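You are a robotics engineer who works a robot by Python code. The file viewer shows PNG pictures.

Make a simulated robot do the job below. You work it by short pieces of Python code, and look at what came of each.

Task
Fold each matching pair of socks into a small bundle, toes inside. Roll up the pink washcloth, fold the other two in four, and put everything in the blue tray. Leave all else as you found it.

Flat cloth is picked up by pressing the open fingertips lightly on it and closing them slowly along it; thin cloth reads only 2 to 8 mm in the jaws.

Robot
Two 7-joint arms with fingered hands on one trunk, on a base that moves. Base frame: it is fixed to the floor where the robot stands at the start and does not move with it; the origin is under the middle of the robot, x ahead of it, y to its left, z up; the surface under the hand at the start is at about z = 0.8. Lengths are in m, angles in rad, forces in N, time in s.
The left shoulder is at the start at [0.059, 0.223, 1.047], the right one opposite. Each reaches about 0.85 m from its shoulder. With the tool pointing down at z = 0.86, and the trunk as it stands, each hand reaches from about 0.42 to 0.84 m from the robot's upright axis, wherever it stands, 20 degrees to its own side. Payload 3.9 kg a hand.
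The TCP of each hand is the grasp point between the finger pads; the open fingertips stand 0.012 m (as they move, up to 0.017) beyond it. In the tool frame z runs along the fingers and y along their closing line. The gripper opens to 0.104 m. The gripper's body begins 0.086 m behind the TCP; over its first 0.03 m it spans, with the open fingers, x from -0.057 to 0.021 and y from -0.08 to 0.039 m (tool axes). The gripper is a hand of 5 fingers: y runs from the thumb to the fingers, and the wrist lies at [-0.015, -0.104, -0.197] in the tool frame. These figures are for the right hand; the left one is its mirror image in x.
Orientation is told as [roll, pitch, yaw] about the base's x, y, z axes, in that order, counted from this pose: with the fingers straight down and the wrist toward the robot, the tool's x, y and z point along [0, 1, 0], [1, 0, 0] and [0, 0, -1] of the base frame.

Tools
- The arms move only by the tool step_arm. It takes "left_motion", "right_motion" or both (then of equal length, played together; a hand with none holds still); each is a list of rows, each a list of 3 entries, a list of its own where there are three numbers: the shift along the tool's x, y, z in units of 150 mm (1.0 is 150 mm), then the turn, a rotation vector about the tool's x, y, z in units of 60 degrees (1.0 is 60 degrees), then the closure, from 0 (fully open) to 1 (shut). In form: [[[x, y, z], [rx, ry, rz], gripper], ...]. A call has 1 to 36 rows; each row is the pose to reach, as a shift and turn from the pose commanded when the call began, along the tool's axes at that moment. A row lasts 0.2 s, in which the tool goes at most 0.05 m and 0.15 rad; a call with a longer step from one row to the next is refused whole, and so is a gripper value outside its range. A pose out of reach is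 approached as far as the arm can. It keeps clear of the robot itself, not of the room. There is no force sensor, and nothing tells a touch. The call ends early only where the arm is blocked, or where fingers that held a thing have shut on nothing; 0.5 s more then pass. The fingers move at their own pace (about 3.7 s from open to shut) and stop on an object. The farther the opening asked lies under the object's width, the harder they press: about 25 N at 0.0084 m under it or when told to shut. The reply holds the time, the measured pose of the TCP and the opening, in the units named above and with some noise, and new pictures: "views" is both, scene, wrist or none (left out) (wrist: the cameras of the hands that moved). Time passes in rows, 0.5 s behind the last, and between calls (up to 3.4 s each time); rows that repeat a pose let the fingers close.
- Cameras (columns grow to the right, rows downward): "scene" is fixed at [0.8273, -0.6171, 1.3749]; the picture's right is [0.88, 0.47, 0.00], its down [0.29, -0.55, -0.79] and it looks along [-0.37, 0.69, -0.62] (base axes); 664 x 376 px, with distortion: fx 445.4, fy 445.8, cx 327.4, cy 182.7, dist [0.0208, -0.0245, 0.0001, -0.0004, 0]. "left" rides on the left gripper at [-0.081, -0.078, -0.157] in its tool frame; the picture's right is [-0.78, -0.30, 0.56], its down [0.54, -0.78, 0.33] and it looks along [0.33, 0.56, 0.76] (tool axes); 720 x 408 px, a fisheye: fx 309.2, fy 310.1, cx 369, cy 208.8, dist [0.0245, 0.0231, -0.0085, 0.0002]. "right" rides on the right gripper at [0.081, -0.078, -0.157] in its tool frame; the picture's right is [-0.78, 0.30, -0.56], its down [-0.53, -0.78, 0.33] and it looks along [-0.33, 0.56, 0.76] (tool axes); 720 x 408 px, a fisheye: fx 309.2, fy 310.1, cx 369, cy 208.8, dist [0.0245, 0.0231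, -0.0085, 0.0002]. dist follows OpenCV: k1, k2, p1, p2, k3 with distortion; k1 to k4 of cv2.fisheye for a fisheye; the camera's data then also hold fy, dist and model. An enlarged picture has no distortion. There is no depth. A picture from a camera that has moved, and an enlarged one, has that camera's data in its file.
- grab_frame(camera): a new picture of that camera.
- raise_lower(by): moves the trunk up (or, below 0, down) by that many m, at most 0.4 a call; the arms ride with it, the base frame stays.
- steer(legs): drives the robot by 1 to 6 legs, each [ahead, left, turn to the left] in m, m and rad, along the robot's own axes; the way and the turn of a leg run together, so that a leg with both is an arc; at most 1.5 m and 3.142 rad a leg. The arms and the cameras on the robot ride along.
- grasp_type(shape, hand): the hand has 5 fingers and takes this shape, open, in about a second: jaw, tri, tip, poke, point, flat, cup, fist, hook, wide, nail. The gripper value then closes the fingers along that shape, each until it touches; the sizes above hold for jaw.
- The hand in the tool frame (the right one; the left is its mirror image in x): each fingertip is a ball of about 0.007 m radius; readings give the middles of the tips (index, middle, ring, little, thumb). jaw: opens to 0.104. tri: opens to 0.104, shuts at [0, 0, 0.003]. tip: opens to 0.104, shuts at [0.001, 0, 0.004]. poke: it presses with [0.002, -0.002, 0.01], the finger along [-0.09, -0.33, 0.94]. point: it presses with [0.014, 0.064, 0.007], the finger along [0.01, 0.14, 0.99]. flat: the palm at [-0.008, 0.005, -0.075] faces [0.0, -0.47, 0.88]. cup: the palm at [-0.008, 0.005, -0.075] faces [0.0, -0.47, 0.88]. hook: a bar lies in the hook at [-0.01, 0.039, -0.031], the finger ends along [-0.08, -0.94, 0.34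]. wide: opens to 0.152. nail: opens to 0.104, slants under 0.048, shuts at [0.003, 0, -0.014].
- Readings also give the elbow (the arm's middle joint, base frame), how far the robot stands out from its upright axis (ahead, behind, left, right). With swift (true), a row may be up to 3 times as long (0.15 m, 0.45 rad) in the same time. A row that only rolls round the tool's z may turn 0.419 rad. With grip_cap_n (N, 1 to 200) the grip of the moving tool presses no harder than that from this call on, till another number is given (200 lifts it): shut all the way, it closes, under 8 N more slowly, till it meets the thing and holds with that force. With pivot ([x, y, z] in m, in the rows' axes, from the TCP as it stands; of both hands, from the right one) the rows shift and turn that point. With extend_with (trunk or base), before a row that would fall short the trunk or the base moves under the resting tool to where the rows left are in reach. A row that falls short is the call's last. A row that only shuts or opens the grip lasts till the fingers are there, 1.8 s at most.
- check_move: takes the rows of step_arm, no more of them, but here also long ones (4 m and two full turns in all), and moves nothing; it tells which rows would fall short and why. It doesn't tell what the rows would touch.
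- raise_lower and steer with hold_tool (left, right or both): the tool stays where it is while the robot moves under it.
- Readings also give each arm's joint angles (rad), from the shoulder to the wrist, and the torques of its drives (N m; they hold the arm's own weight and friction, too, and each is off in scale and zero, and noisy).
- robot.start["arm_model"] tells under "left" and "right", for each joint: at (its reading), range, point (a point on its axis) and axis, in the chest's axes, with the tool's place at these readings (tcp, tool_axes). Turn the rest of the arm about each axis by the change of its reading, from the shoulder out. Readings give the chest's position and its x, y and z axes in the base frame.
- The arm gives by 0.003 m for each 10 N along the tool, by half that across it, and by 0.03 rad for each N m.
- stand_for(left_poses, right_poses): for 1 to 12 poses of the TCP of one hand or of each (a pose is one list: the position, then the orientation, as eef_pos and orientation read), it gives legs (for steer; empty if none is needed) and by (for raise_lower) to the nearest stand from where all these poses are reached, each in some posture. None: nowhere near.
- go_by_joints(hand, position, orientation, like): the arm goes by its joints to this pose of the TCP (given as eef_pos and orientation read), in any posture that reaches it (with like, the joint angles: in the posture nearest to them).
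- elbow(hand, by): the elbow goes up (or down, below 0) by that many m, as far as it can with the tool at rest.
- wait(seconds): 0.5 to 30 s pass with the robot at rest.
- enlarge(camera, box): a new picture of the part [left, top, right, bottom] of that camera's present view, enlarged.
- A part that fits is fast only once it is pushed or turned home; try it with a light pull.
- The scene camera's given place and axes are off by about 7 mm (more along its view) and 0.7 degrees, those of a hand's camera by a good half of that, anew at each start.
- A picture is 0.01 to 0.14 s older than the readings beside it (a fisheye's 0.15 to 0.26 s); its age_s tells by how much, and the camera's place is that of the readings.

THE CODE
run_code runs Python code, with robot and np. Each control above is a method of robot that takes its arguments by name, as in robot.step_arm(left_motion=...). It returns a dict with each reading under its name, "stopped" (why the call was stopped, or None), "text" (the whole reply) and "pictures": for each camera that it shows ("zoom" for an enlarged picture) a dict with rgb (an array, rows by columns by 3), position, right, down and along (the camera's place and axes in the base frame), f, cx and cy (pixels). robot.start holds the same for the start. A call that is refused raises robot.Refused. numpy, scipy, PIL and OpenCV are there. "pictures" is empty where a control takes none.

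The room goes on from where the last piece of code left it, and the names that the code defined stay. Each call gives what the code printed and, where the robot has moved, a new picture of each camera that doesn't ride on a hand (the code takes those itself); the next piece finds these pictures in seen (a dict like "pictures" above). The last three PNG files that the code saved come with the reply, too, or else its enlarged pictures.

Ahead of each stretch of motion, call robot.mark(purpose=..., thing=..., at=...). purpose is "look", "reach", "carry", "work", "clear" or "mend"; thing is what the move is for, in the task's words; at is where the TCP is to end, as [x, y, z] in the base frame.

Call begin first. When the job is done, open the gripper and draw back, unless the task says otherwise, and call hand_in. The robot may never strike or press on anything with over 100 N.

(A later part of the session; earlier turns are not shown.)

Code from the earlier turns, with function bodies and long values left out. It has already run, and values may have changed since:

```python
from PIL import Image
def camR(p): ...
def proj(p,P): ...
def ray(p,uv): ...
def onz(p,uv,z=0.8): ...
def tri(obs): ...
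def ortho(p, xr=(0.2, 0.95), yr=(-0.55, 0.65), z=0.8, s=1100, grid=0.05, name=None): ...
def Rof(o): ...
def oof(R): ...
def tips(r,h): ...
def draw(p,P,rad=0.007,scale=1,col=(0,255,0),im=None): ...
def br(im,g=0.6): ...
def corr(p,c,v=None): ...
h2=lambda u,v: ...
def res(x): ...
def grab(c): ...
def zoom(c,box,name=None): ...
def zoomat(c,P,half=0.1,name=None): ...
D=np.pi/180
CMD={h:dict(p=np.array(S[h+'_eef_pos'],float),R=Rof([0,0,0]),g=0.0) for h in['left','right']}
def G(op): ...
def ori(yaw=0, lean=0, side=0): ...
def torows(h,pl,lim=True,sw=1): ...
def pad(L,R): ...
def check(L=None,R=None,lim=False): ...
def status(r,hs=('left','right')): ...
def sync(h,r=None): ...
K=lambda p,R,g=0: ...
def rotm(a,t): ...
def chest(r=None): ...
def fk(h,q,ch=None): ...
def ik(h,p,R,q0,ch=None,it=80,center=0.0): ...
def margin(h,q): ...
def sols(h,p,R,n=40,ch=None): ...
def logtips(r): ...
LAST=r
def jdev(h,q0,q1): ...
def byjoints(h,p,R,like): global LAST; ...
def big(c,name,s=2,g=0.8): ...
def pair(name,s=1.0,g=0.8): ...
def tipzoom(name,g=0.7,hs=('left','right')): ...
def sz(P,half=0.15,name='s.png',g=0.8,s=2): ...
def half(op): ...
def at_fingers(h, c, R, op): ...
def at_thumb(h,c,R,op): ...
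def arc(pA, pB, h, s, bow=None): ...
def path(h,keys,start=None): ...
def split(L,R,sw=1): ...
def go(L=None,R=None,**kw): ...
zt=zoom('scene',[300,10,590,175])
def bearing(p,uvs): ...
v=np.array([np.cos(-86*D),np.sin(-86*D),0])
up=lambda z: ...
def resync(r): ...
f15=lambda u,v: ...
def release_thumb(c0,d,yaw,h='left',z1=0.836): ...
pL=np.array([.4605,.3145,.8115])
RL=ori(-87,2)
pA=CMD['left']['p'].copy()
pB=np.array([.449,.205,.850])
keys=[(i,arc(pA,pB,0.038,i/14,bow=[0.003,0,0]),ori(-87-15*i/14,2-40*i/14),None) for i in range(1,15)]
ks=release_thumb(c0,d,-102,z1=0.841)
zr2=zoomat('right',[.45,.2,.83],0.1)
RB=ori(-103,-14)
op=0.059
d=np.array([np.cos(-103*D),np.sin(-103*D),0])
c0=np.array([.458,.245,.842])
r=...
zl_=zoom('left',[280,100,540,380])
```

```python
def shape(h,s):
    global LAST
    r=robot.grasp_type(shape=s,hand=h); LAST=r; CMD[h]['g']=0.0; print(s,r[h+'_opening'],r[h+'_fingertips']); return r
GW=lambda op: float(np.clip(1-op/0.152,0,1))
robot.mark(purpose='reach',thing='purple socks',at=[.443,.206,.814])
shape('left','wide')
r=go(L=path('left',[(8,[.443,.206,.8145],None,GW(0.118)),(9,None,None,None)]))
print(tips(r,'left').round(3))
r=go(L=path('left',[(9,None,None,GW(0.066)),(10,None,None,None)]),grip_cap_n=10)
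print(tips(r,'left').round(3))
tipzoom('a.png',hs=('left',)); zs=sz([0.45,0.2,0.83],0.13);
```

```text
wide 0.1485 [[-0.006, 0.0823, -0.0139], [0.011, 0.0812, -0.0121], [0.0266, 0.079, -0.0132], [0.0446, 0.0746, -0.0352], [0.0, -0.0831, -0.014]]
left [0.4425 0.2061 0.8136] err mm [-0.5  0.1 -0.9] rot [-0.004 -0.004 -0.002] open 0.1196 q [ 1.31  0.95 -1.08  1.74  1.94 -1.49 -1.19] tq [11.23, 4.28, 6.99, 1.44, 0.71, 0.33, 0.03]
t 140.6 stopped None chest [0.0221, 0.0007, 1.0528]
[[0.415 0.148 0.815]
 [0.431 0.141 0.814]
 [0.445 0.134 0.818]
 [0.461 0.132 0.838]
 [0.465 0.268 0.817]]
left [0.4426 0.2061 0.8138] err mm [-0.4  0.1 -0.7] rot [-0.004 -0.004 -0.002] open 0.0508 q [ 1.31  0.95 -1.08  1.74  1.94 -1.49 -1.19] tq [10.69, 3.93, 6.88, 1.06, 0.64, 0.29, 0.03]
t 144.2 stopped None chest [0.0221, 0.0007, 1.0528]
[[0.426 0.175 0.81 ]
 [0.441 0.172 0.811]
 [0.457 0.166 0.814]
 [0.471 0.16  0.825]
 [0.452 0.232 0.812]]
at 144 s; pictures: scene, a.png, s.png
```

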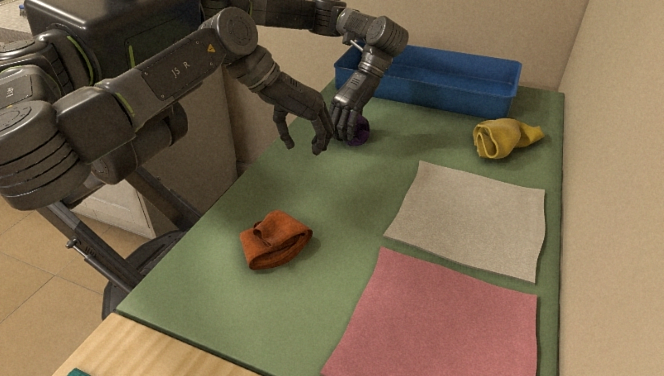

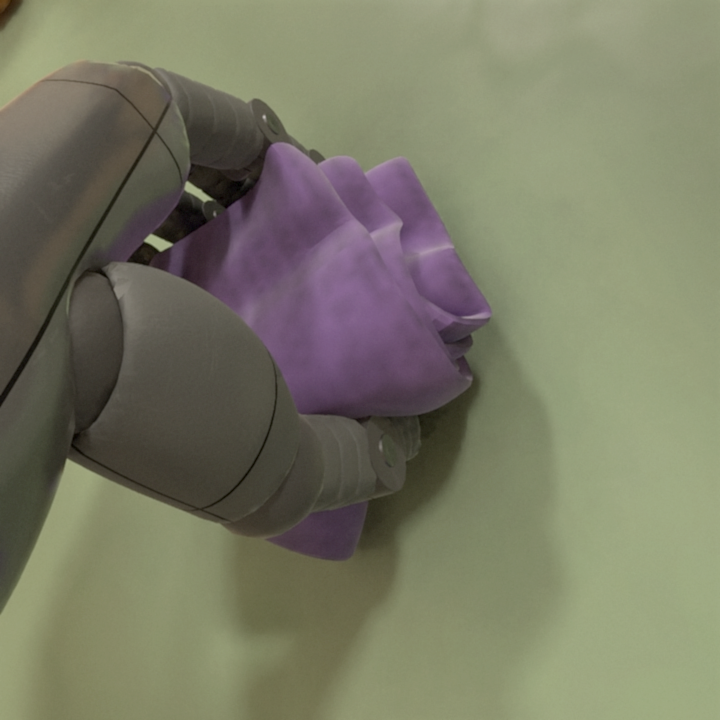

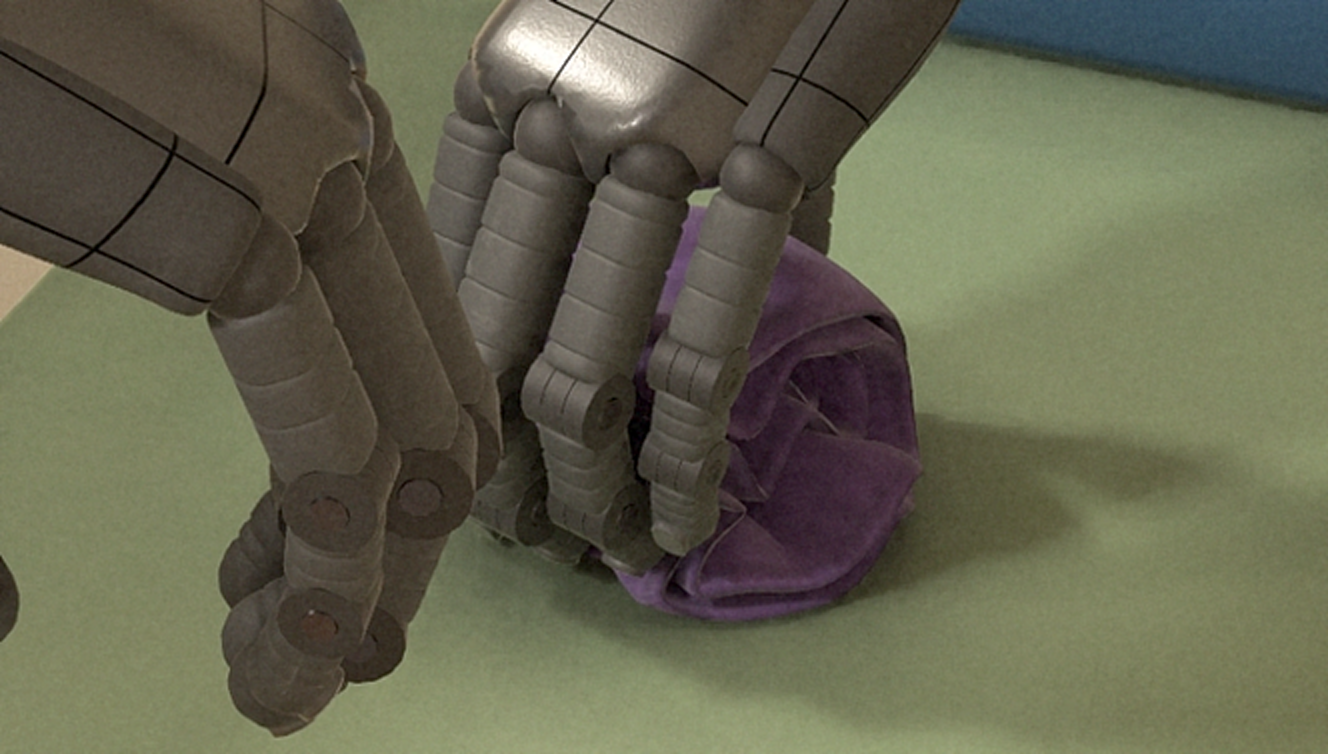

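```python
pth=path('left',[(6,[.44,.22,.90],ori(-92),None),(13,[.42,.41,.935],ori(-42),None),(19,[.395,.54,.915],ori(2),None),(25,[.39,.546,.822],ori(4),None)])
check(L=pth)
robot.mark(purpose='carry',thing='purple socks',at=[.39,.546,.822])
r=go(L=pth[:20])
if r['stopped']: resync(r)
pl=big('left','a.png'); zs=sz([0.45,0.5,0.86],0.2);
```

```text
every row is in reach
left fingertips at the last pose, as now bent (base frame): [[0.422, 0.544, 0.817], [0.419, 0.56, 0.817], [0.415, 0.576, 0.821], [0.416, 0.591, 0.833], [0.361, 0.544, 0.818]]
left [0.3927 0.5421 0.9044] err mm [-1.   0.4 -1. ] rot [-0.002  0.002  0.001] open 0.0473 q [ 1.28  1.9  -1.06  1.88  1.68 -0.95  0.08] tq [1.75, 6.65, 7.68, -1.21, -0.13, 0.67, 0.09]
t 149.6 stopped None chest [0.0208, 0.0017, 1.0528]
at 150 s; pictures: scene, a.png, s.png
```

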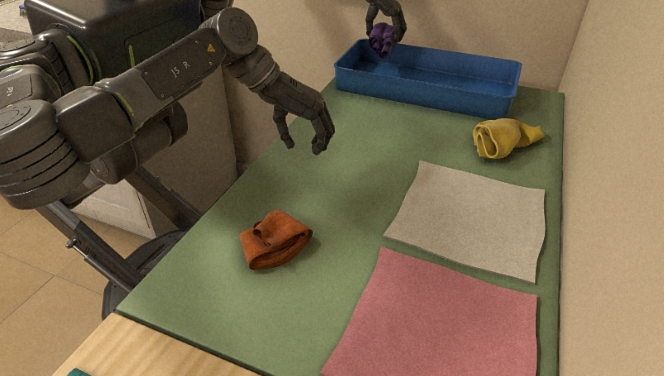

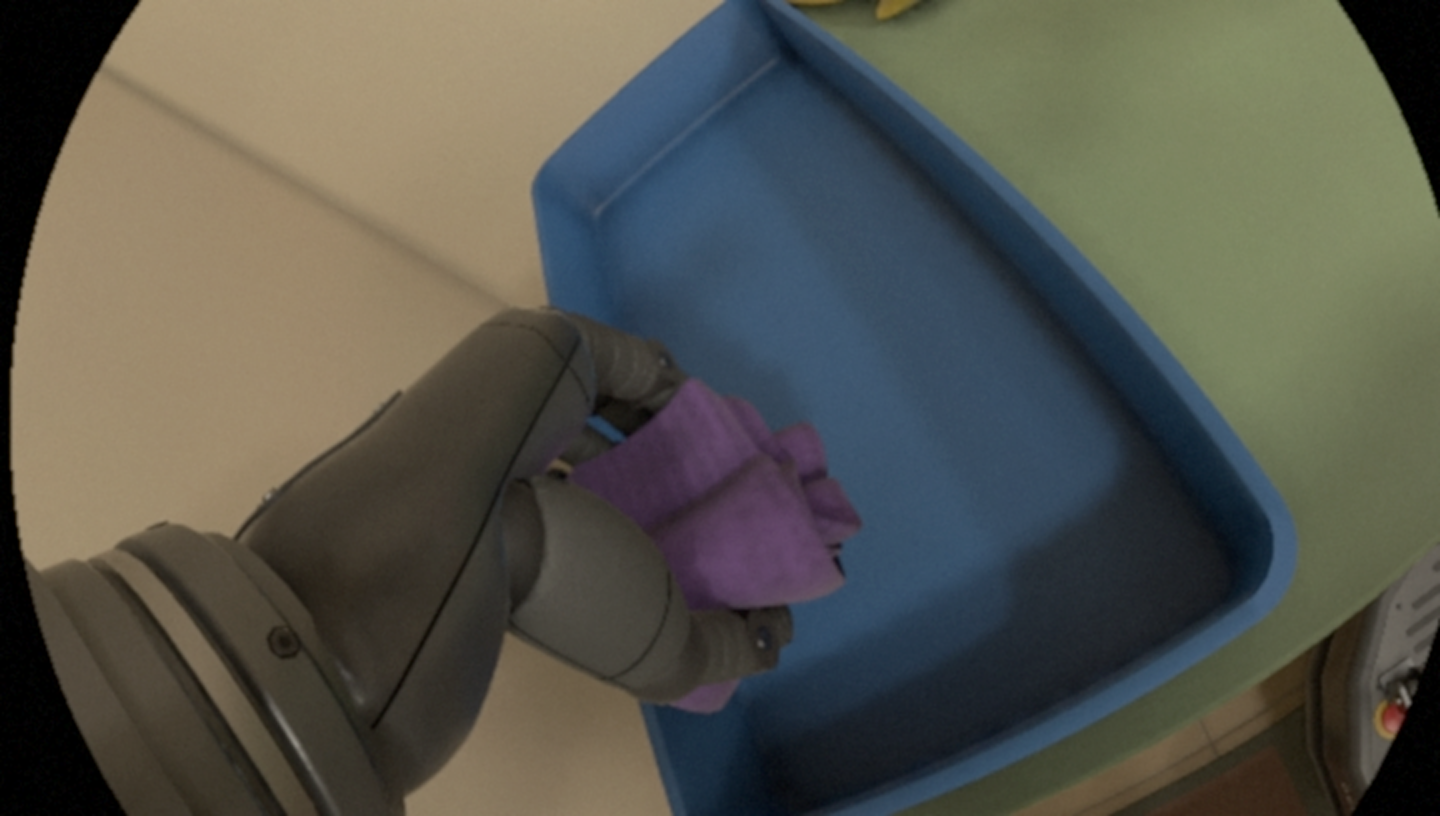

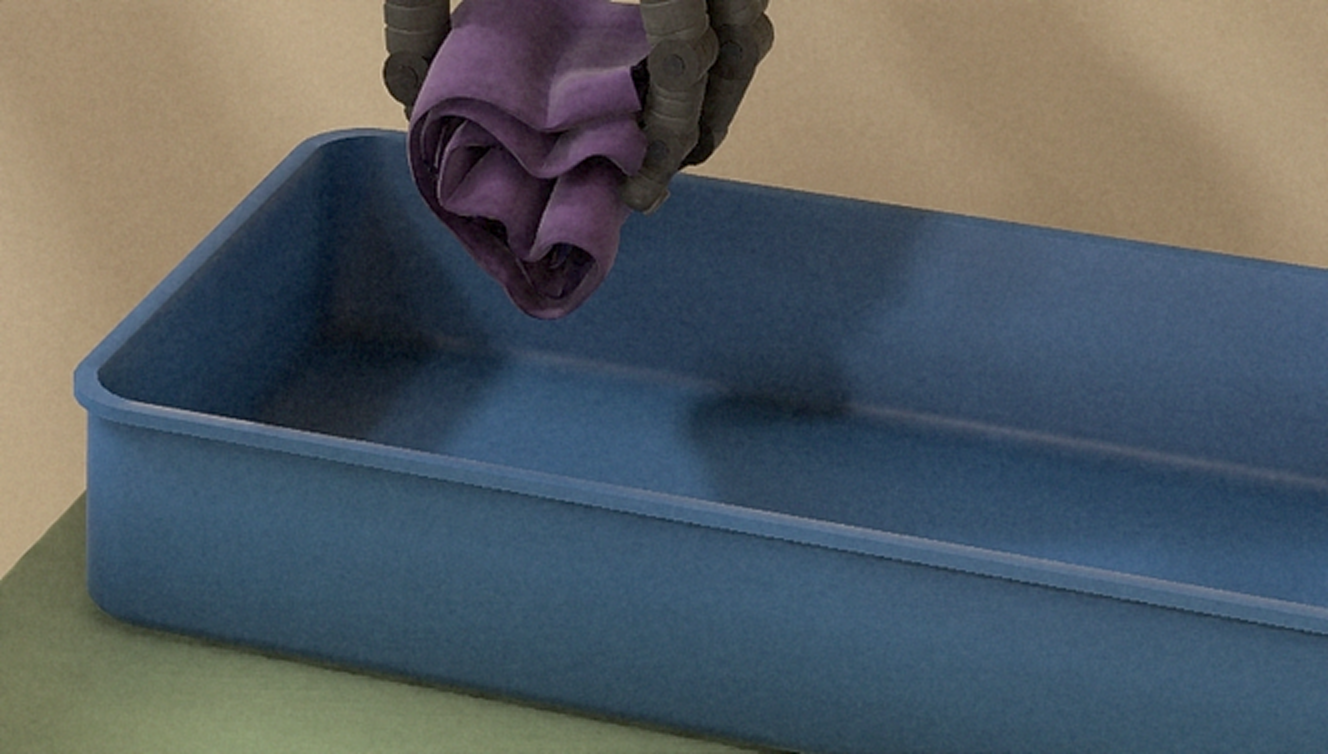

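```python
a=ortho(pl,xr=(0.26,0.82),yr=(0.34,0.70),z=0.805,s=1600,grid=0.04); b=ortho(pl,xr=(0.26,0.82),yr=(0.34,0.70),z=0.872,s=1600,grid=0.04)
Image.fromarray(br(np.hstack([a,b]),0.6)).save('a.png')
print(tri([(pl,h2(1296,560)),(zs,h2(76,385))]), tri([(pl,h2(597,214)),(zt,h2(963,338))]), tri([(pl,h2(532,185)),(zt,h2(1010,240))]))
```

```text
(array([0.31409862, 0.39885684, 0.87118687]), [np.float64(0.0030886600696958004), np.float64(0.0030886600696959365)]) (array([0.74102601, 0.63574081, 0.81107063]), [np.float64(0.0023609688075164367), np.float64(0.002360968807516649)]) (array([0.75042722, 0.65417319, 0.8673281 ]), [np.float64(0.0010835855095274068), np.float64(0.0010835855095270989)])
at 150 s; pictures: a.png
```

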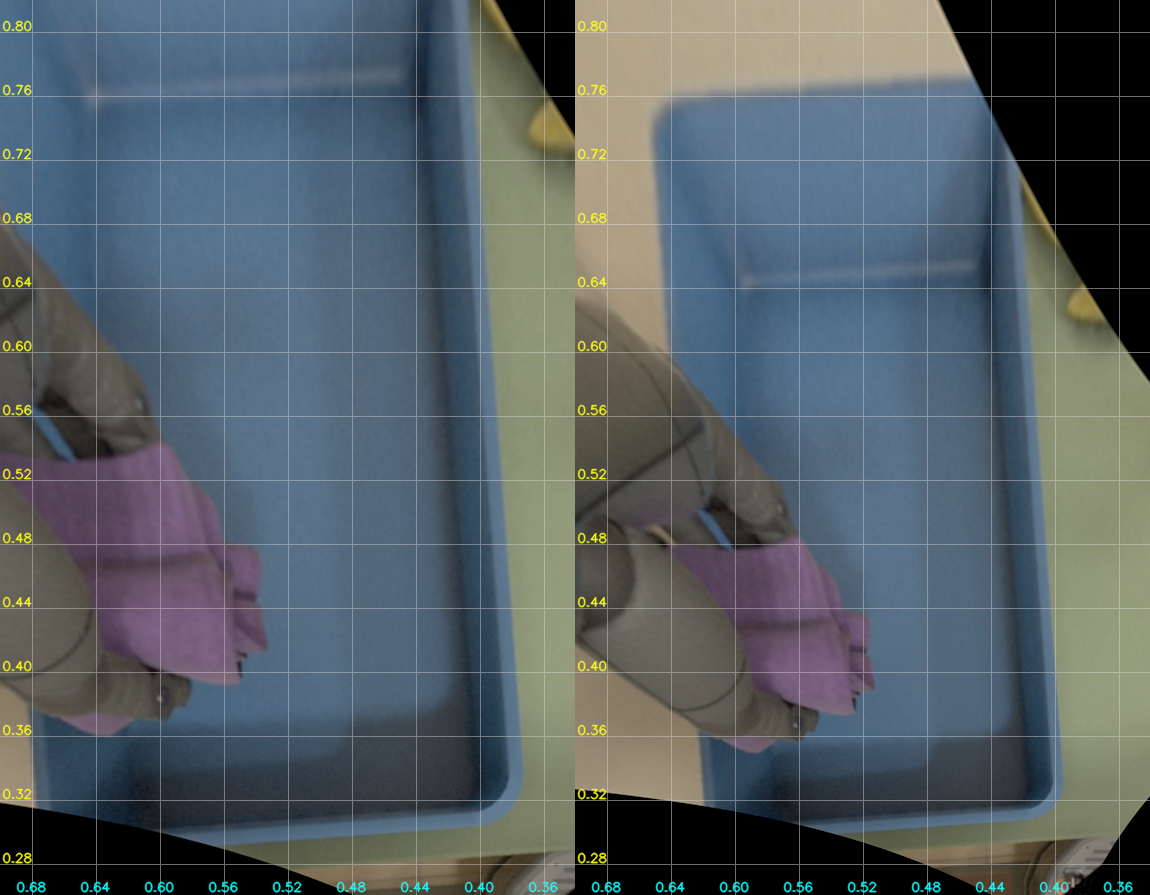

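```python
r=go(L=path('left',[(4,[.404,.548,.85],ori(4),None),(8,[.383,.548,.821],None,None),(9,None,None,None),(17,[.394,.548,.821],None,0.33),(18,None,None,None)]))
if r['stopped']: resync(r)
tipzoom('a0.png',hs=('left',))
robot.mark(purpose='clear',thing='purple socks',at=[.40,.50,.93])
r=go(L=path('left',[(4,[.396,.546,.89],None,None),(7,[.40,.50,.935],ori(-8),0.28)]))
tipzoom('a.png',hs=('left',)); zs=sz([0.42,0.52,0.83],0.15);
```

```text
left [0.3932 0.5479 0.82  ] err mm [-0.8 -0.1 -1. ] rot [-0.004 -0.002 -0.002] open 0.0983 q [ 1.22  1.88 -1.28  1.88  1.57 -0.68  0.14] tq [1.79, 8.58, 6.88, -0.7, -0.08, 0.74, 0.05]
t 154.5 stopped None chest [0.021, 0.0017, 1.0524]
left [0.3988 0.5011 0.9346] err mm [-1.2  1.1 -0.4] rot [-0.    -0.002  0.004] open 0.0998 q [ 1.31  1.85 -0.96  1.92  1.76 -1.06 -0.03] tq [2.43, 6.12, 7.06, -1.47, 0.16, 0.87, 0.06]
t 156.4 stopped None chest [0.021, 0.0017, 1.0524]
at 157 s; pictures: scene, a0.png, a.png, s.png
```

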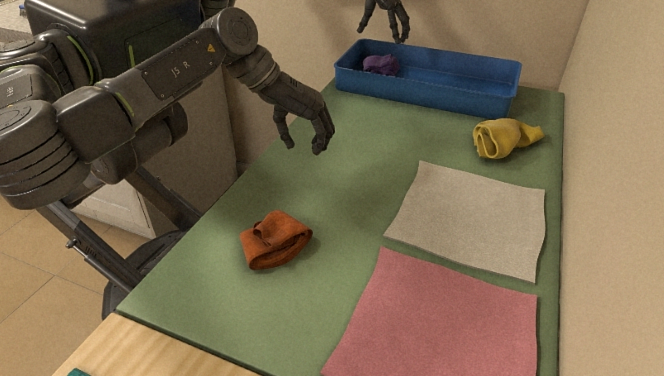

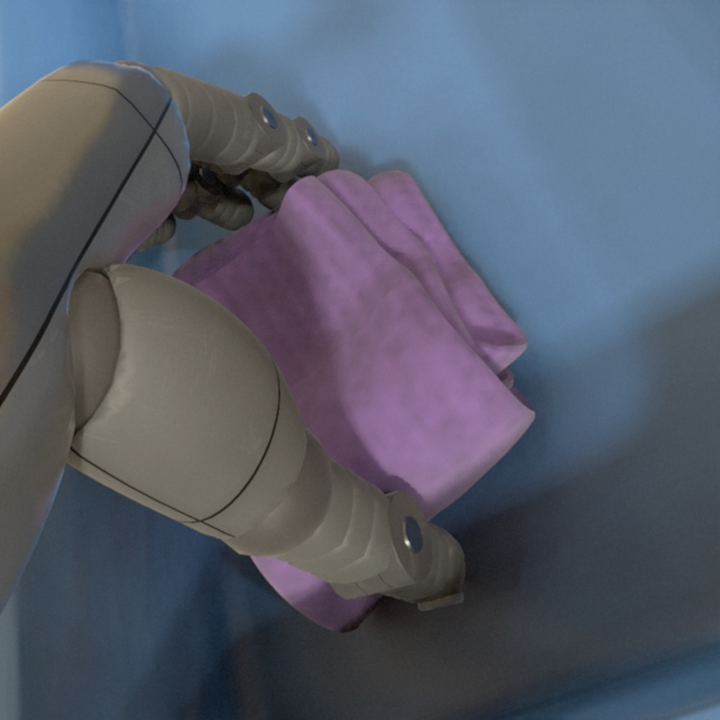

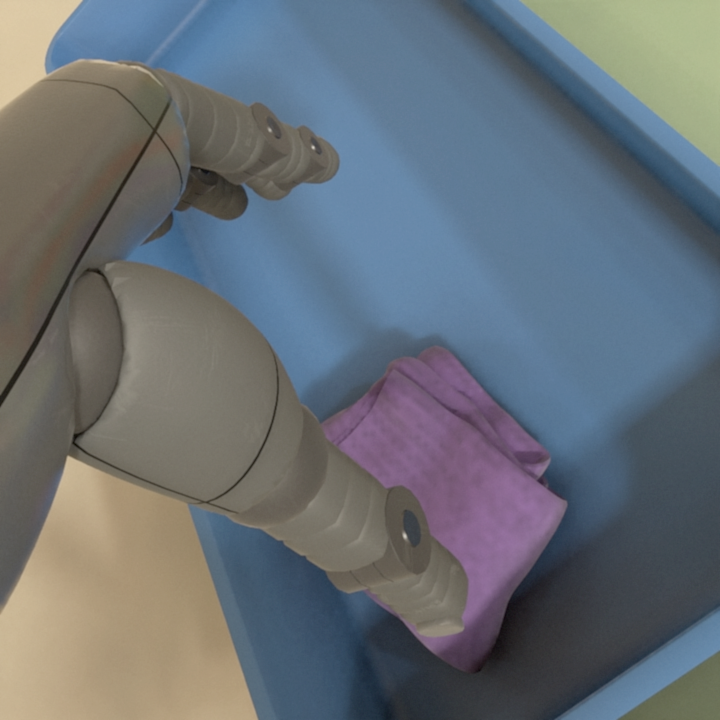

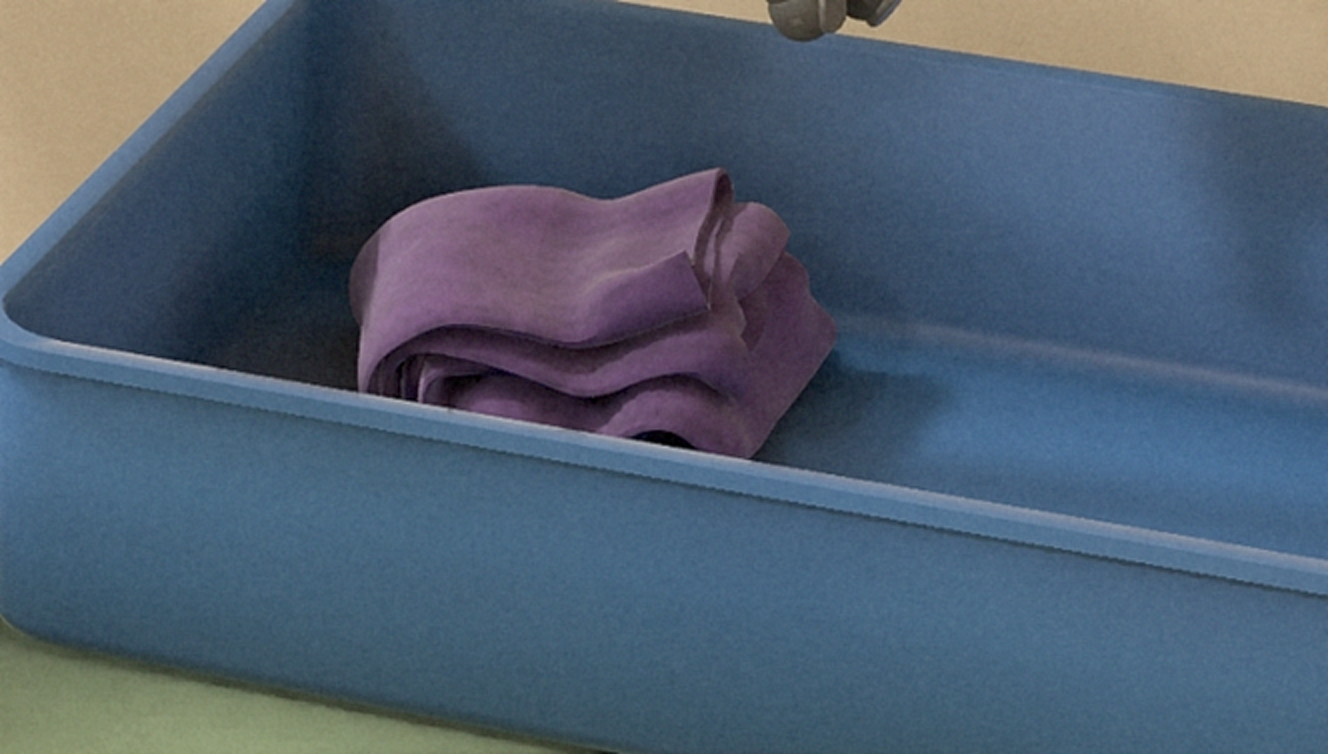

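```python
pr=grab('right'); zs=zoom('scene',[215,190,345,290])
a=ortho(pr,xr=(0.38,0.58),yr=(-0.28,-0.08),z=0.818,s=3000,grid=0.02); b=ortho(zs,xr=(0.38,0.58),yr=(-0.28,-0.08),z=0.818,s=3000,grid=0.02)
Image.fromarray(br(np.hstack([a,b]),0.8)).save('a.png')
check(L=[K([.45,.15,.94],ori(-60)),K([.48,-.165,.89],ori(-108)),K([.48,-.168,.814],ori(-108))],R=[K([.5,-.25,.95],ori(20)),K([.55,-.42,.94],ori(15)),K([.55,-.42,.94],ori(15))]);
```

```text
every row is in reach
left fingertips at the last pose, as now bent (base frame): [[0.457, -0.22, 0.811], [0.471, -0.23, 0.811], [0.487, -0.235, 0.816], [0.503, -0.237, 0.835], [0.499, -0.109, 0.814]]
right fingertips at the last pose, as now bent (base frame): [[0.57, -0.408, 0.937], [0.574, -0.424, 0.937], [0.579, -0.441, 0.941], [0.584, -0.455, 0.953], [0.528, -0.425, 0.938]]
at 158 s; pictures: scene, a.png
```

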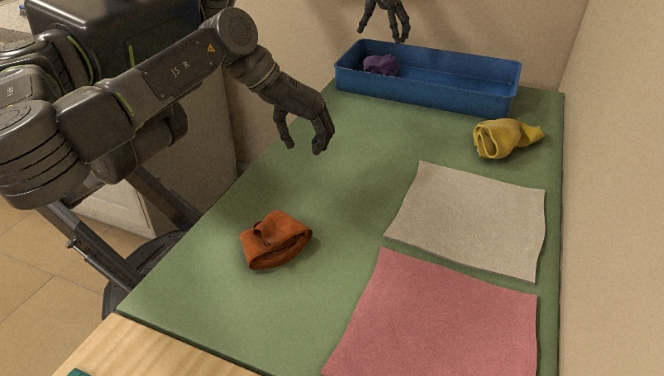

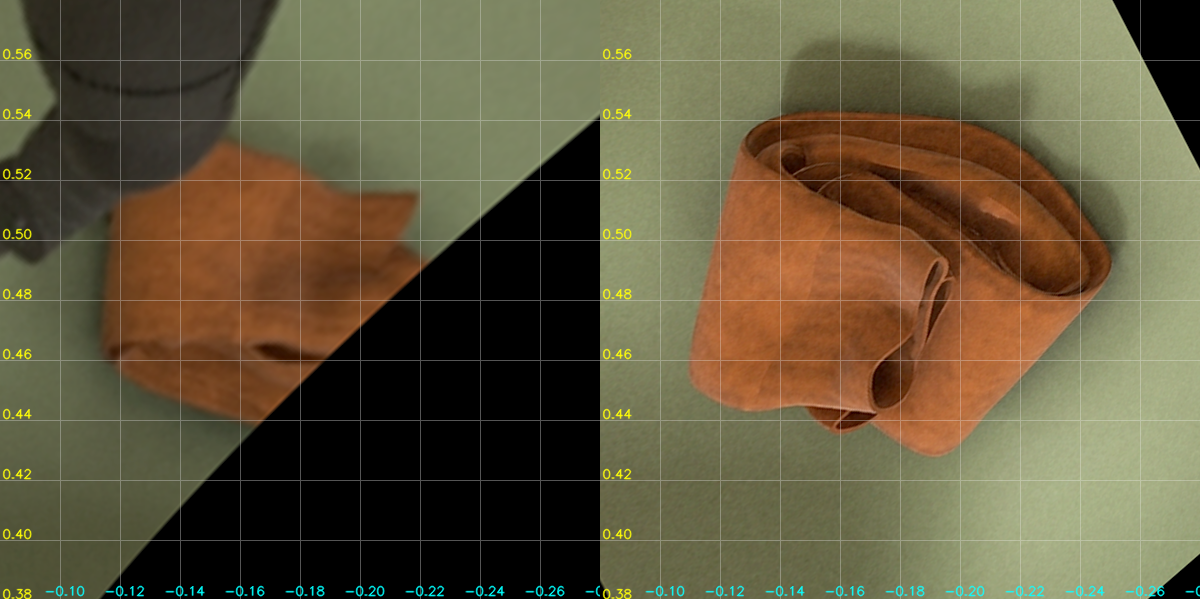

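```python
robot.mark(purpose='reach',thing='orange socks',at=[.472,-.167,.8145])
r=go(L=path('left',[(7,[.44,.22,.945],ori(-50),0.2),(16,[.472,-.15,.895],ori(-114),0.17),(18,[.472,-.167,.855],ori(-116),None),(21,[.472,-.167,.8145],None,None)]),
     R=path('right',[(11,[.58,-.42,.94],ori(12),None)]))
if r['stopped']: resync(r)
tipzoom('a0.png',hs=('left',))
r=go(L=path('left',[(10,None,None,0.535),(11,None,None,None)]),grip_cap_n=10)
tipzoom('a.png',hs=('left',)); zs=sz([0.47,-0.17,0.83],0.13);
```

```text
left [ 0.4722 -0.1665  0.815 ] err mm [0.2 0.5 0.5] rot [-0.003 -0.001  0.002] open 0.1242 q [ 1.64 -0.04 -1.51  1.1   1.98 -1.18 -0.99] tq [14.96, 0.56, 6.23, 0.79, 0.59, 0.49, 0.04]
right [ 0.5807 -0.4198  0.9404] err mm [0.7 0.2 0.4] rot [ 0.002  0.    -0.001] open 0.0303 q [ 1.81  1.2  -1.36  1.5   1.51 -1.2   0.1 ] tq [13.04, -1.06, 7.58, 0.21, -0.07, 0.72, 0.0]
t 163.5 stopped None chest [0.0227, -0.0025, 1.0523]
left [ 0.4719 -0.1668  0.8152] err mm [-0.1  0.2  0.7] rot [-0.003 -0.001  0.002] open 0.0915 q [ 1.64 -0.04 -1.51  1.1   1.98 -1.18 -0.99] tq [15.52, -0.08, 6.31, 0.4, 0.57, 0.36, 0.0]
t 168.1 stopped None chest [0.0226, -0.0026, 1.0523]
at 168 s; pictures: scene, a0.png, a.png, s.png
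```

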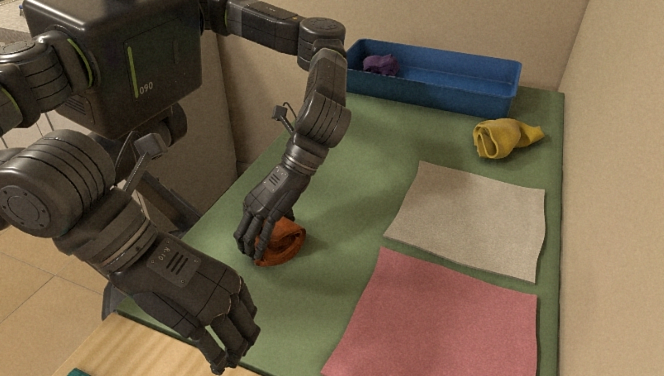

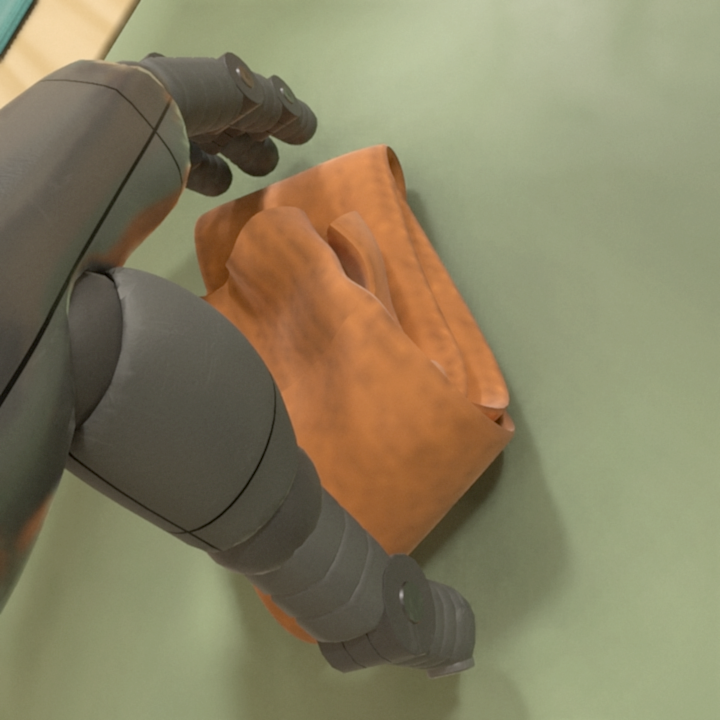

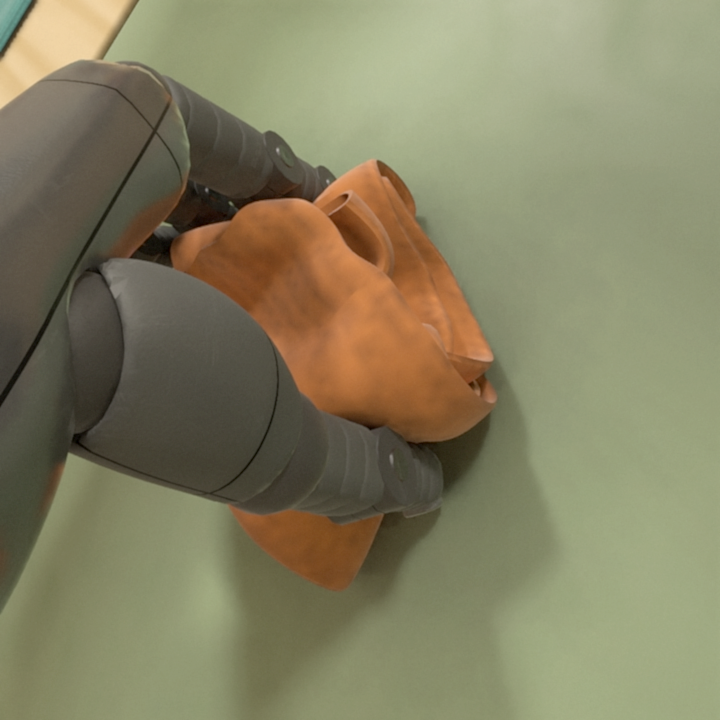

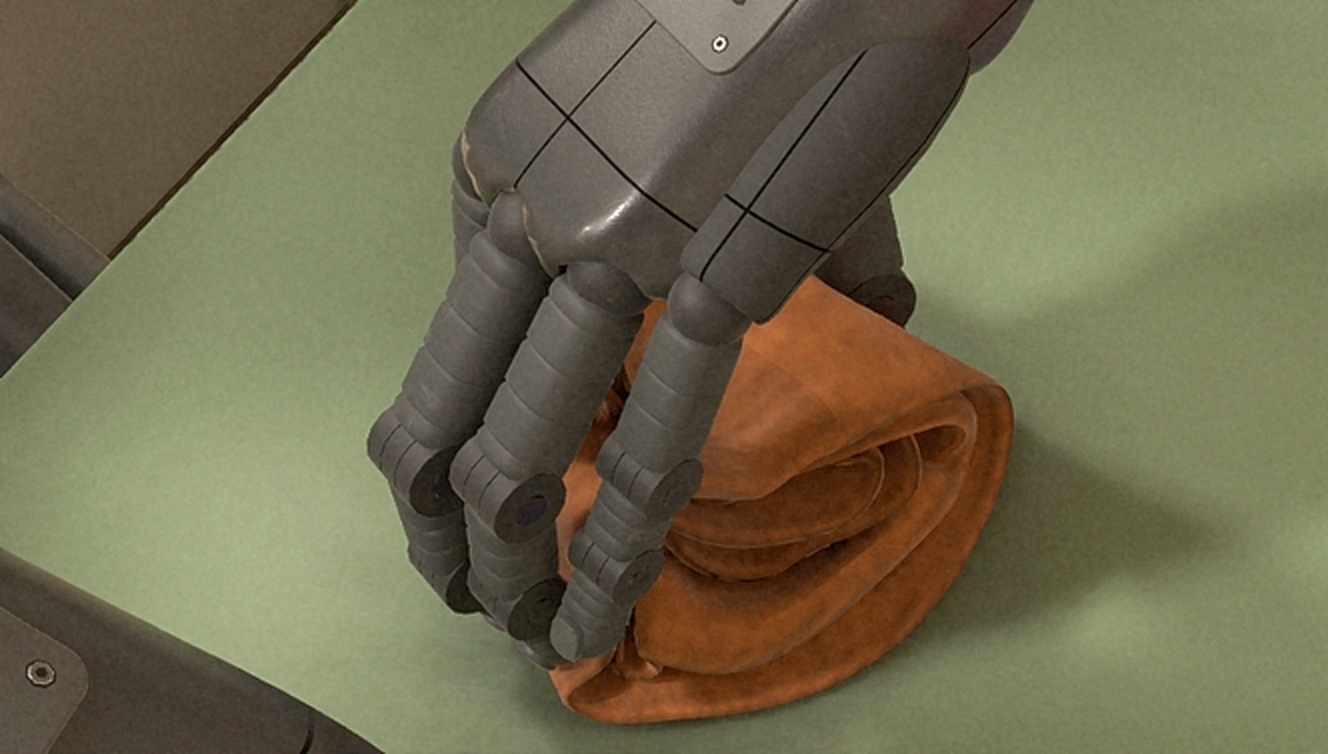

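```python
print(LAST['left_fingertips']); r=robot.grab_frame(camera='left'); print(r.get('left_opening'),r.get('left_fingertips'))
```

```text
[[-0.0055, 0.0404, 0.0073], [0.0107, 0.0481, 0.0046], [0.0269, 0.0477, 0.0001], [0.043, 0.0482, -0.0138], [0.0006, -0.0374, 0.0066]]
None None
at 168 s; pictures: none, as the robot has not moved
```

```python
r=go(L=path('left',[(3,None,None,0.59),(4,None,None,None)])); print(r['left_fingertips'])
pth=path('left',[(5,[.47,-.15,.885],ori(-110),None),(13,[.45,.13,.93],ori(-62),None),(21,[.41,.42,.935],ori(-6),None),(24,[.40,.457,.905],ori(4),None)])
robot.mark(purpose='carry',thing='orange socks',at=[.39,.457,.822])
r=go(L=pth[:5])
if r['stopped']: resync(r)
tipzoom('a.png',hs=('left',)); zs=sz([0.47,-0.15,0.87],0.13);
```

```text
left [ 0.4719 -0.1668  0.8151] err mm [-0.1  0.2  0.6] rot [-0.003 -0.001  0.002] open 0.0913 q [ 1.64 -0.04 -1.51  1.1   1.98 -1.18 -0.99] tq [15.07, 0.31, 6.36, 0.47, 0.53, 0.4, 0.05]
t 169.1 stopped None chest [0.0226, -0.0026, 1.0523]
[[-0.0055, 0.0404, 0.0073], [0.0107, 0.0481, 0.0046], [0.0268, 0.0475, 0.0003], [0.043, 0.0482, -0.0138], [0.0006, -0.0374, 0.0066]]
left [ 0.4699 -0.1494  0.8849] err mm [-0.1  0.6 -0.1] rot [0.003 0.002 0.002] open 0.0673 q [ 1.76  0.04 -1.47  1.24  2.   -1.2  -0.79] tq [14.71, 0.48, 7.15, 0.4, 0.46, 0.6, 0.05]
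t 170.8 stopped stopped in row 5 (left hand): the held thing left the tool; the commanded pose is now the measured one chest [0.0227, -0.0026, 1.0524]
!!! clock: 170.8
left_eef_pos: [0.4699, -0.1494, 0.8849]
left_orientation: [-0.003, 0.002, -1.918]
left_opening: 0.0673
left_shape: wide
left_fingertips: [[-0.0062, 0.0404, 0.0036], [0.0118, 0.039, 0.0033], [0.0268, 0.0387, 0.0001], [0.0411, 0.0376, -0.0111], [0.0002, -0.0411, 0.0026]]
left_joint angles: [1.761, 0.045, -1.468, 1.237, 1.997, -1.197, -0.789]
left_joint torques: [14.71, 0.48, 7.15, 0.4, 0.46, 0.6, 0.05]
left_elbow: [0.388, 0.218, 1.054]
right_eef_pos: [0.5801, -0.4197, 0.9406]
right_orientation: [0.002, 0.0, 0.208]
right_opening: 0.0303
right_shape: jaw
right_fingertips: [[0.006, 0.0216, 0.0038], [-0.0112, 0.0213, 0.0045], [-0.0286, 0.0221, -0.0002], [-0.0425, 0.0239, -0.0123], [0.0001, -0.023, 0.0036]]
right_joint angles: [1.81, 1.204, -1.361, 1.506, 1.513, -1.199, 0.099]
right_joint torques: [12.67, -0.86, 7.57, 0.51, -0.05, 0.72, -0.01]
right_elbow: [0.195, -0.522, 1.059]
left joints allow a turn about the tool's z of: [0.873, -2.443]
trunk travel left (down, up): [-0.171, 0.22]
robot x, y, heading: [0.0019, 0.0054, 0.003]
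stands out: [0.64, 0.42, 0.28, 0.59]
chest position: [0.0227, -0.0026, 1.0524]
chest axes: [[0.9846, 0.0004, -0.175], [0.0, 1.0, 0.0024], [0.175, -0.0024, 0.9846]]
stopped in row 5 (left hand): the held thing left the tool; the commanded pose is now the measured one
at 171 s; pictures: scene, a.png, s.png
```

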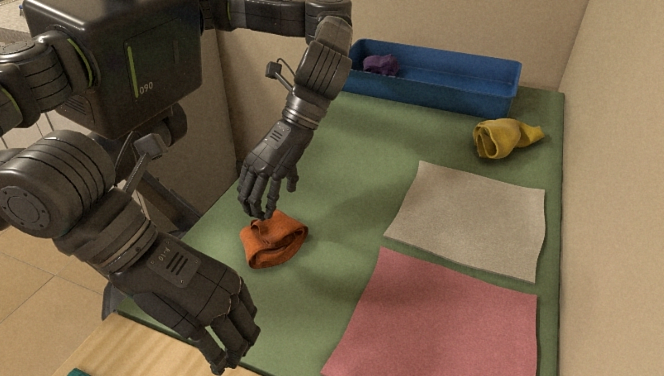

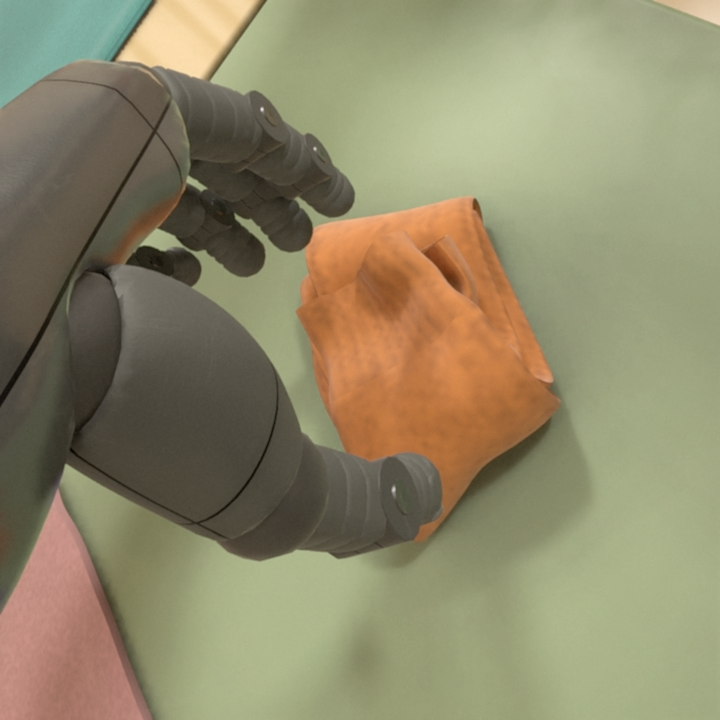

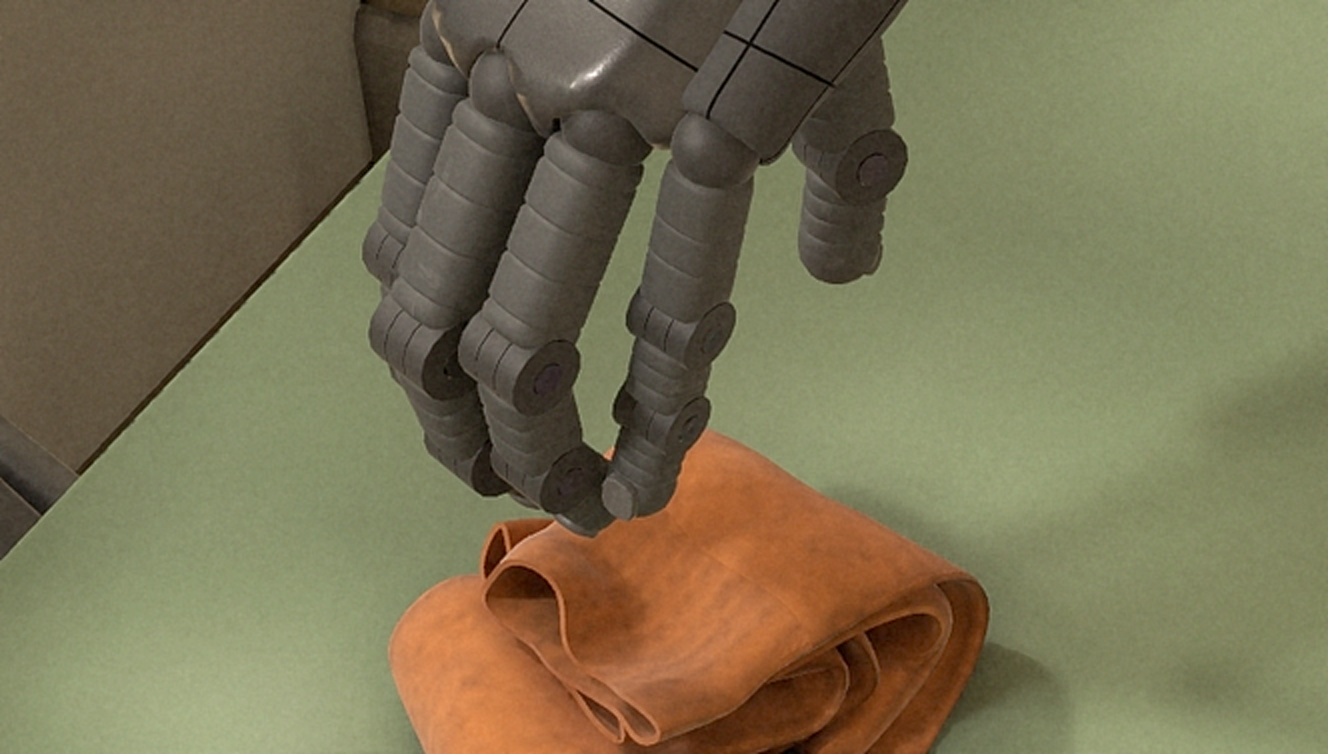

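```python
zl_=zoom('left',[280,100,540,380]); zs=zoom('scene',[215,190,345,290])
a=ortho(zl_,xr=(0.38,0.58),yr=(-0.28,-0.08),z=0.818,s=3000,grid=0.02); b=ortho(zs,xr=(0.38,0.58),yr=(-0.28,-0.08),z=0.818,s=3000,grid=0.02)
Image.fromarray(br(np.hstack([a,b]),0.8)).save('b.png')
robot.mark(purpose='mend',thing='orange socks',at=[.473,-.172,.817])
r=go(L=path('left',[(8,[.473,-.172,.868],ori(-116),0.2),(12,[.473,-.172,.8175],None,None)]),grip_cap_n=25)
r=go(L=path('left',[(11,None,None,0.58),(12,None,None,None)])); print(r['left_fingertips'])
tipzoom('a.png',hs=('left',)); zs=sz([0.47,-0.17,0.83],0.13);
```

```text
left [ 0.4727 -0.1716  0.8175] err mm [-0.3  0.4  0. ] rot [-0.     0.004 -0.   ] open 0.1234 q [ 1.64 -0.06 -1.5   1.08  1.98 -1.2  -0.99] tq [14.7, -0.83, 6.79, 0.43, 0.6, 0.3, -0.01]
t 173.7 stopped None chest [0.0227, -0.0027, 1.0522]
left [ 0.4728 -0.1719  0.8176] err mm [-0.2  0.1  0.1] rot [-0.002  0.005 -0.   ] open 0.0361 q [ 1.64 -0.06 -1.5   1.07  1.98 -1.2  -0.99] tq [15.13, 0.3, 6.32, 0.91, 0.55, 0.37, 0.03]
t 178.8 stopped None chest [0.0226, -0.0027, 1.0522]
[[-0.006, 0.0233, 0.0035], [0.0112, 0.0254, 0.0029], [0.0266, 0.0206, 0.0007], [0.0424, 0.0229, -0.0121], [-0.001, -0.0206, 0.002]]
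at 179 s; pictures: scene, b.png, a.png, s.png
```

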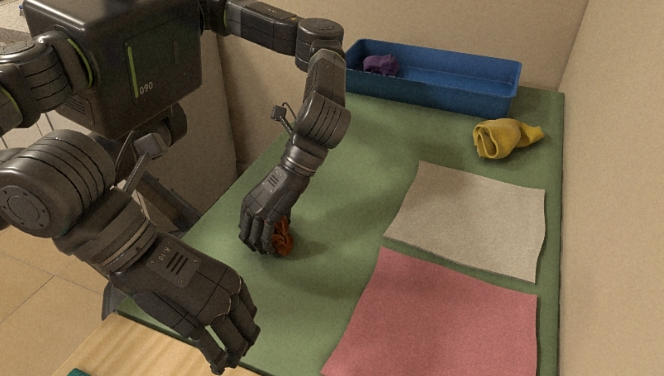

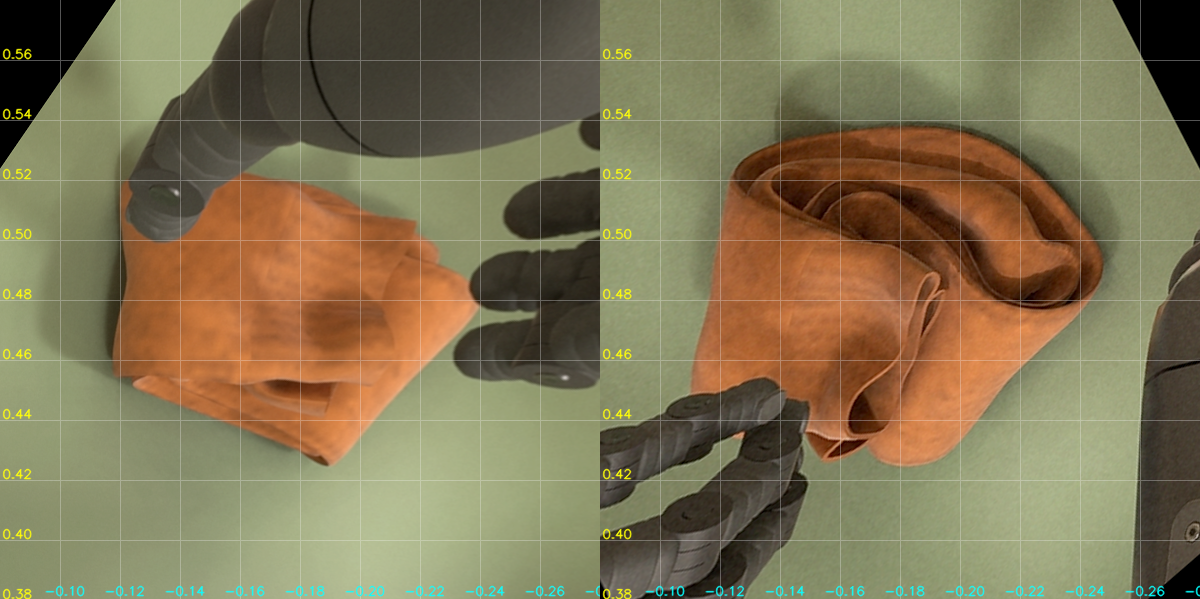

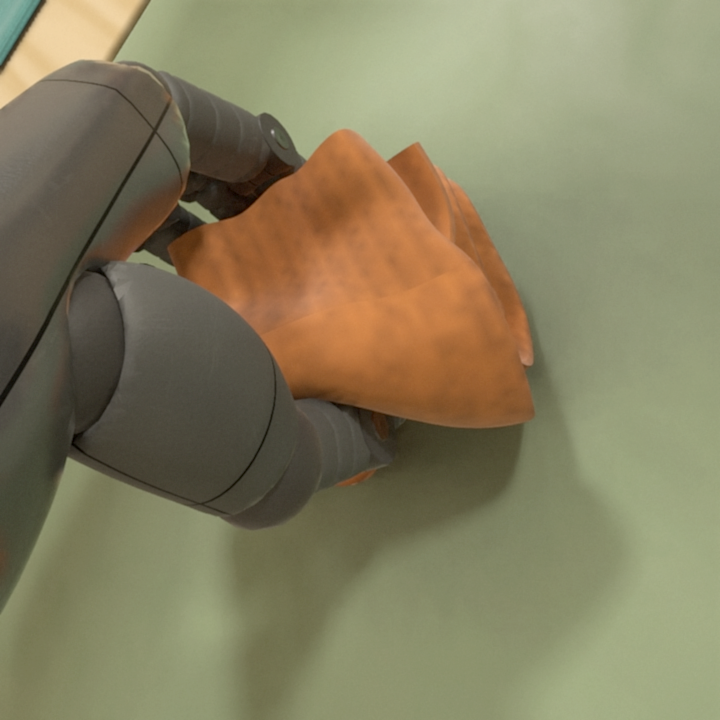

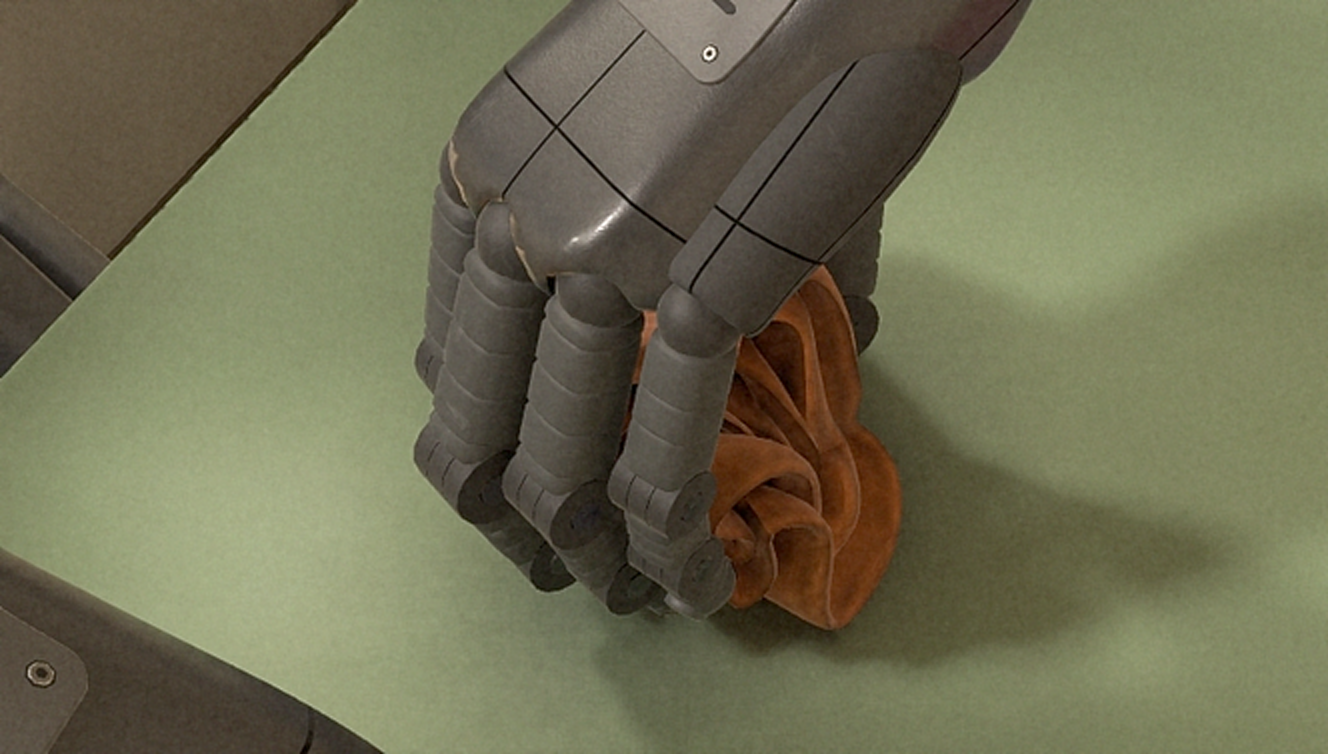

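```python
pth=path('left',[(5,[.47,-.15,.885],ori(-110),None),(13,[.45,.13,.93],ori(-62),None),(21,[.41,.42,.935],ori(-6),None),(24,[.40,.458,.905],ori(4),None)])
robot.mark(purpose='carry',thing='orange socks',at=[.39,.457,.822])
r=go(L=pth)
if r['stopped']: resync(r)
pl=big('left','a.png'); zs=sz([0.42,0.48,0.86],0.17);
```

```text
left [0.3997 0.4583 0.9044] err mm [-0.3  0.3 -0.6] rot [-0.002 -0.003  0.   ] open 0.0194 q [ 2.    1.79 -1.59  2.13  1.38 -1.2   0.44] tq [1.9, -2.86, 6.67, -0.51, -0.32, 0.72, 0.05]
t 185.0 stopped None chest [0.0207, 0.0001, 1.0526]
at 185 s; pictures: scene, a.png, s.png
```

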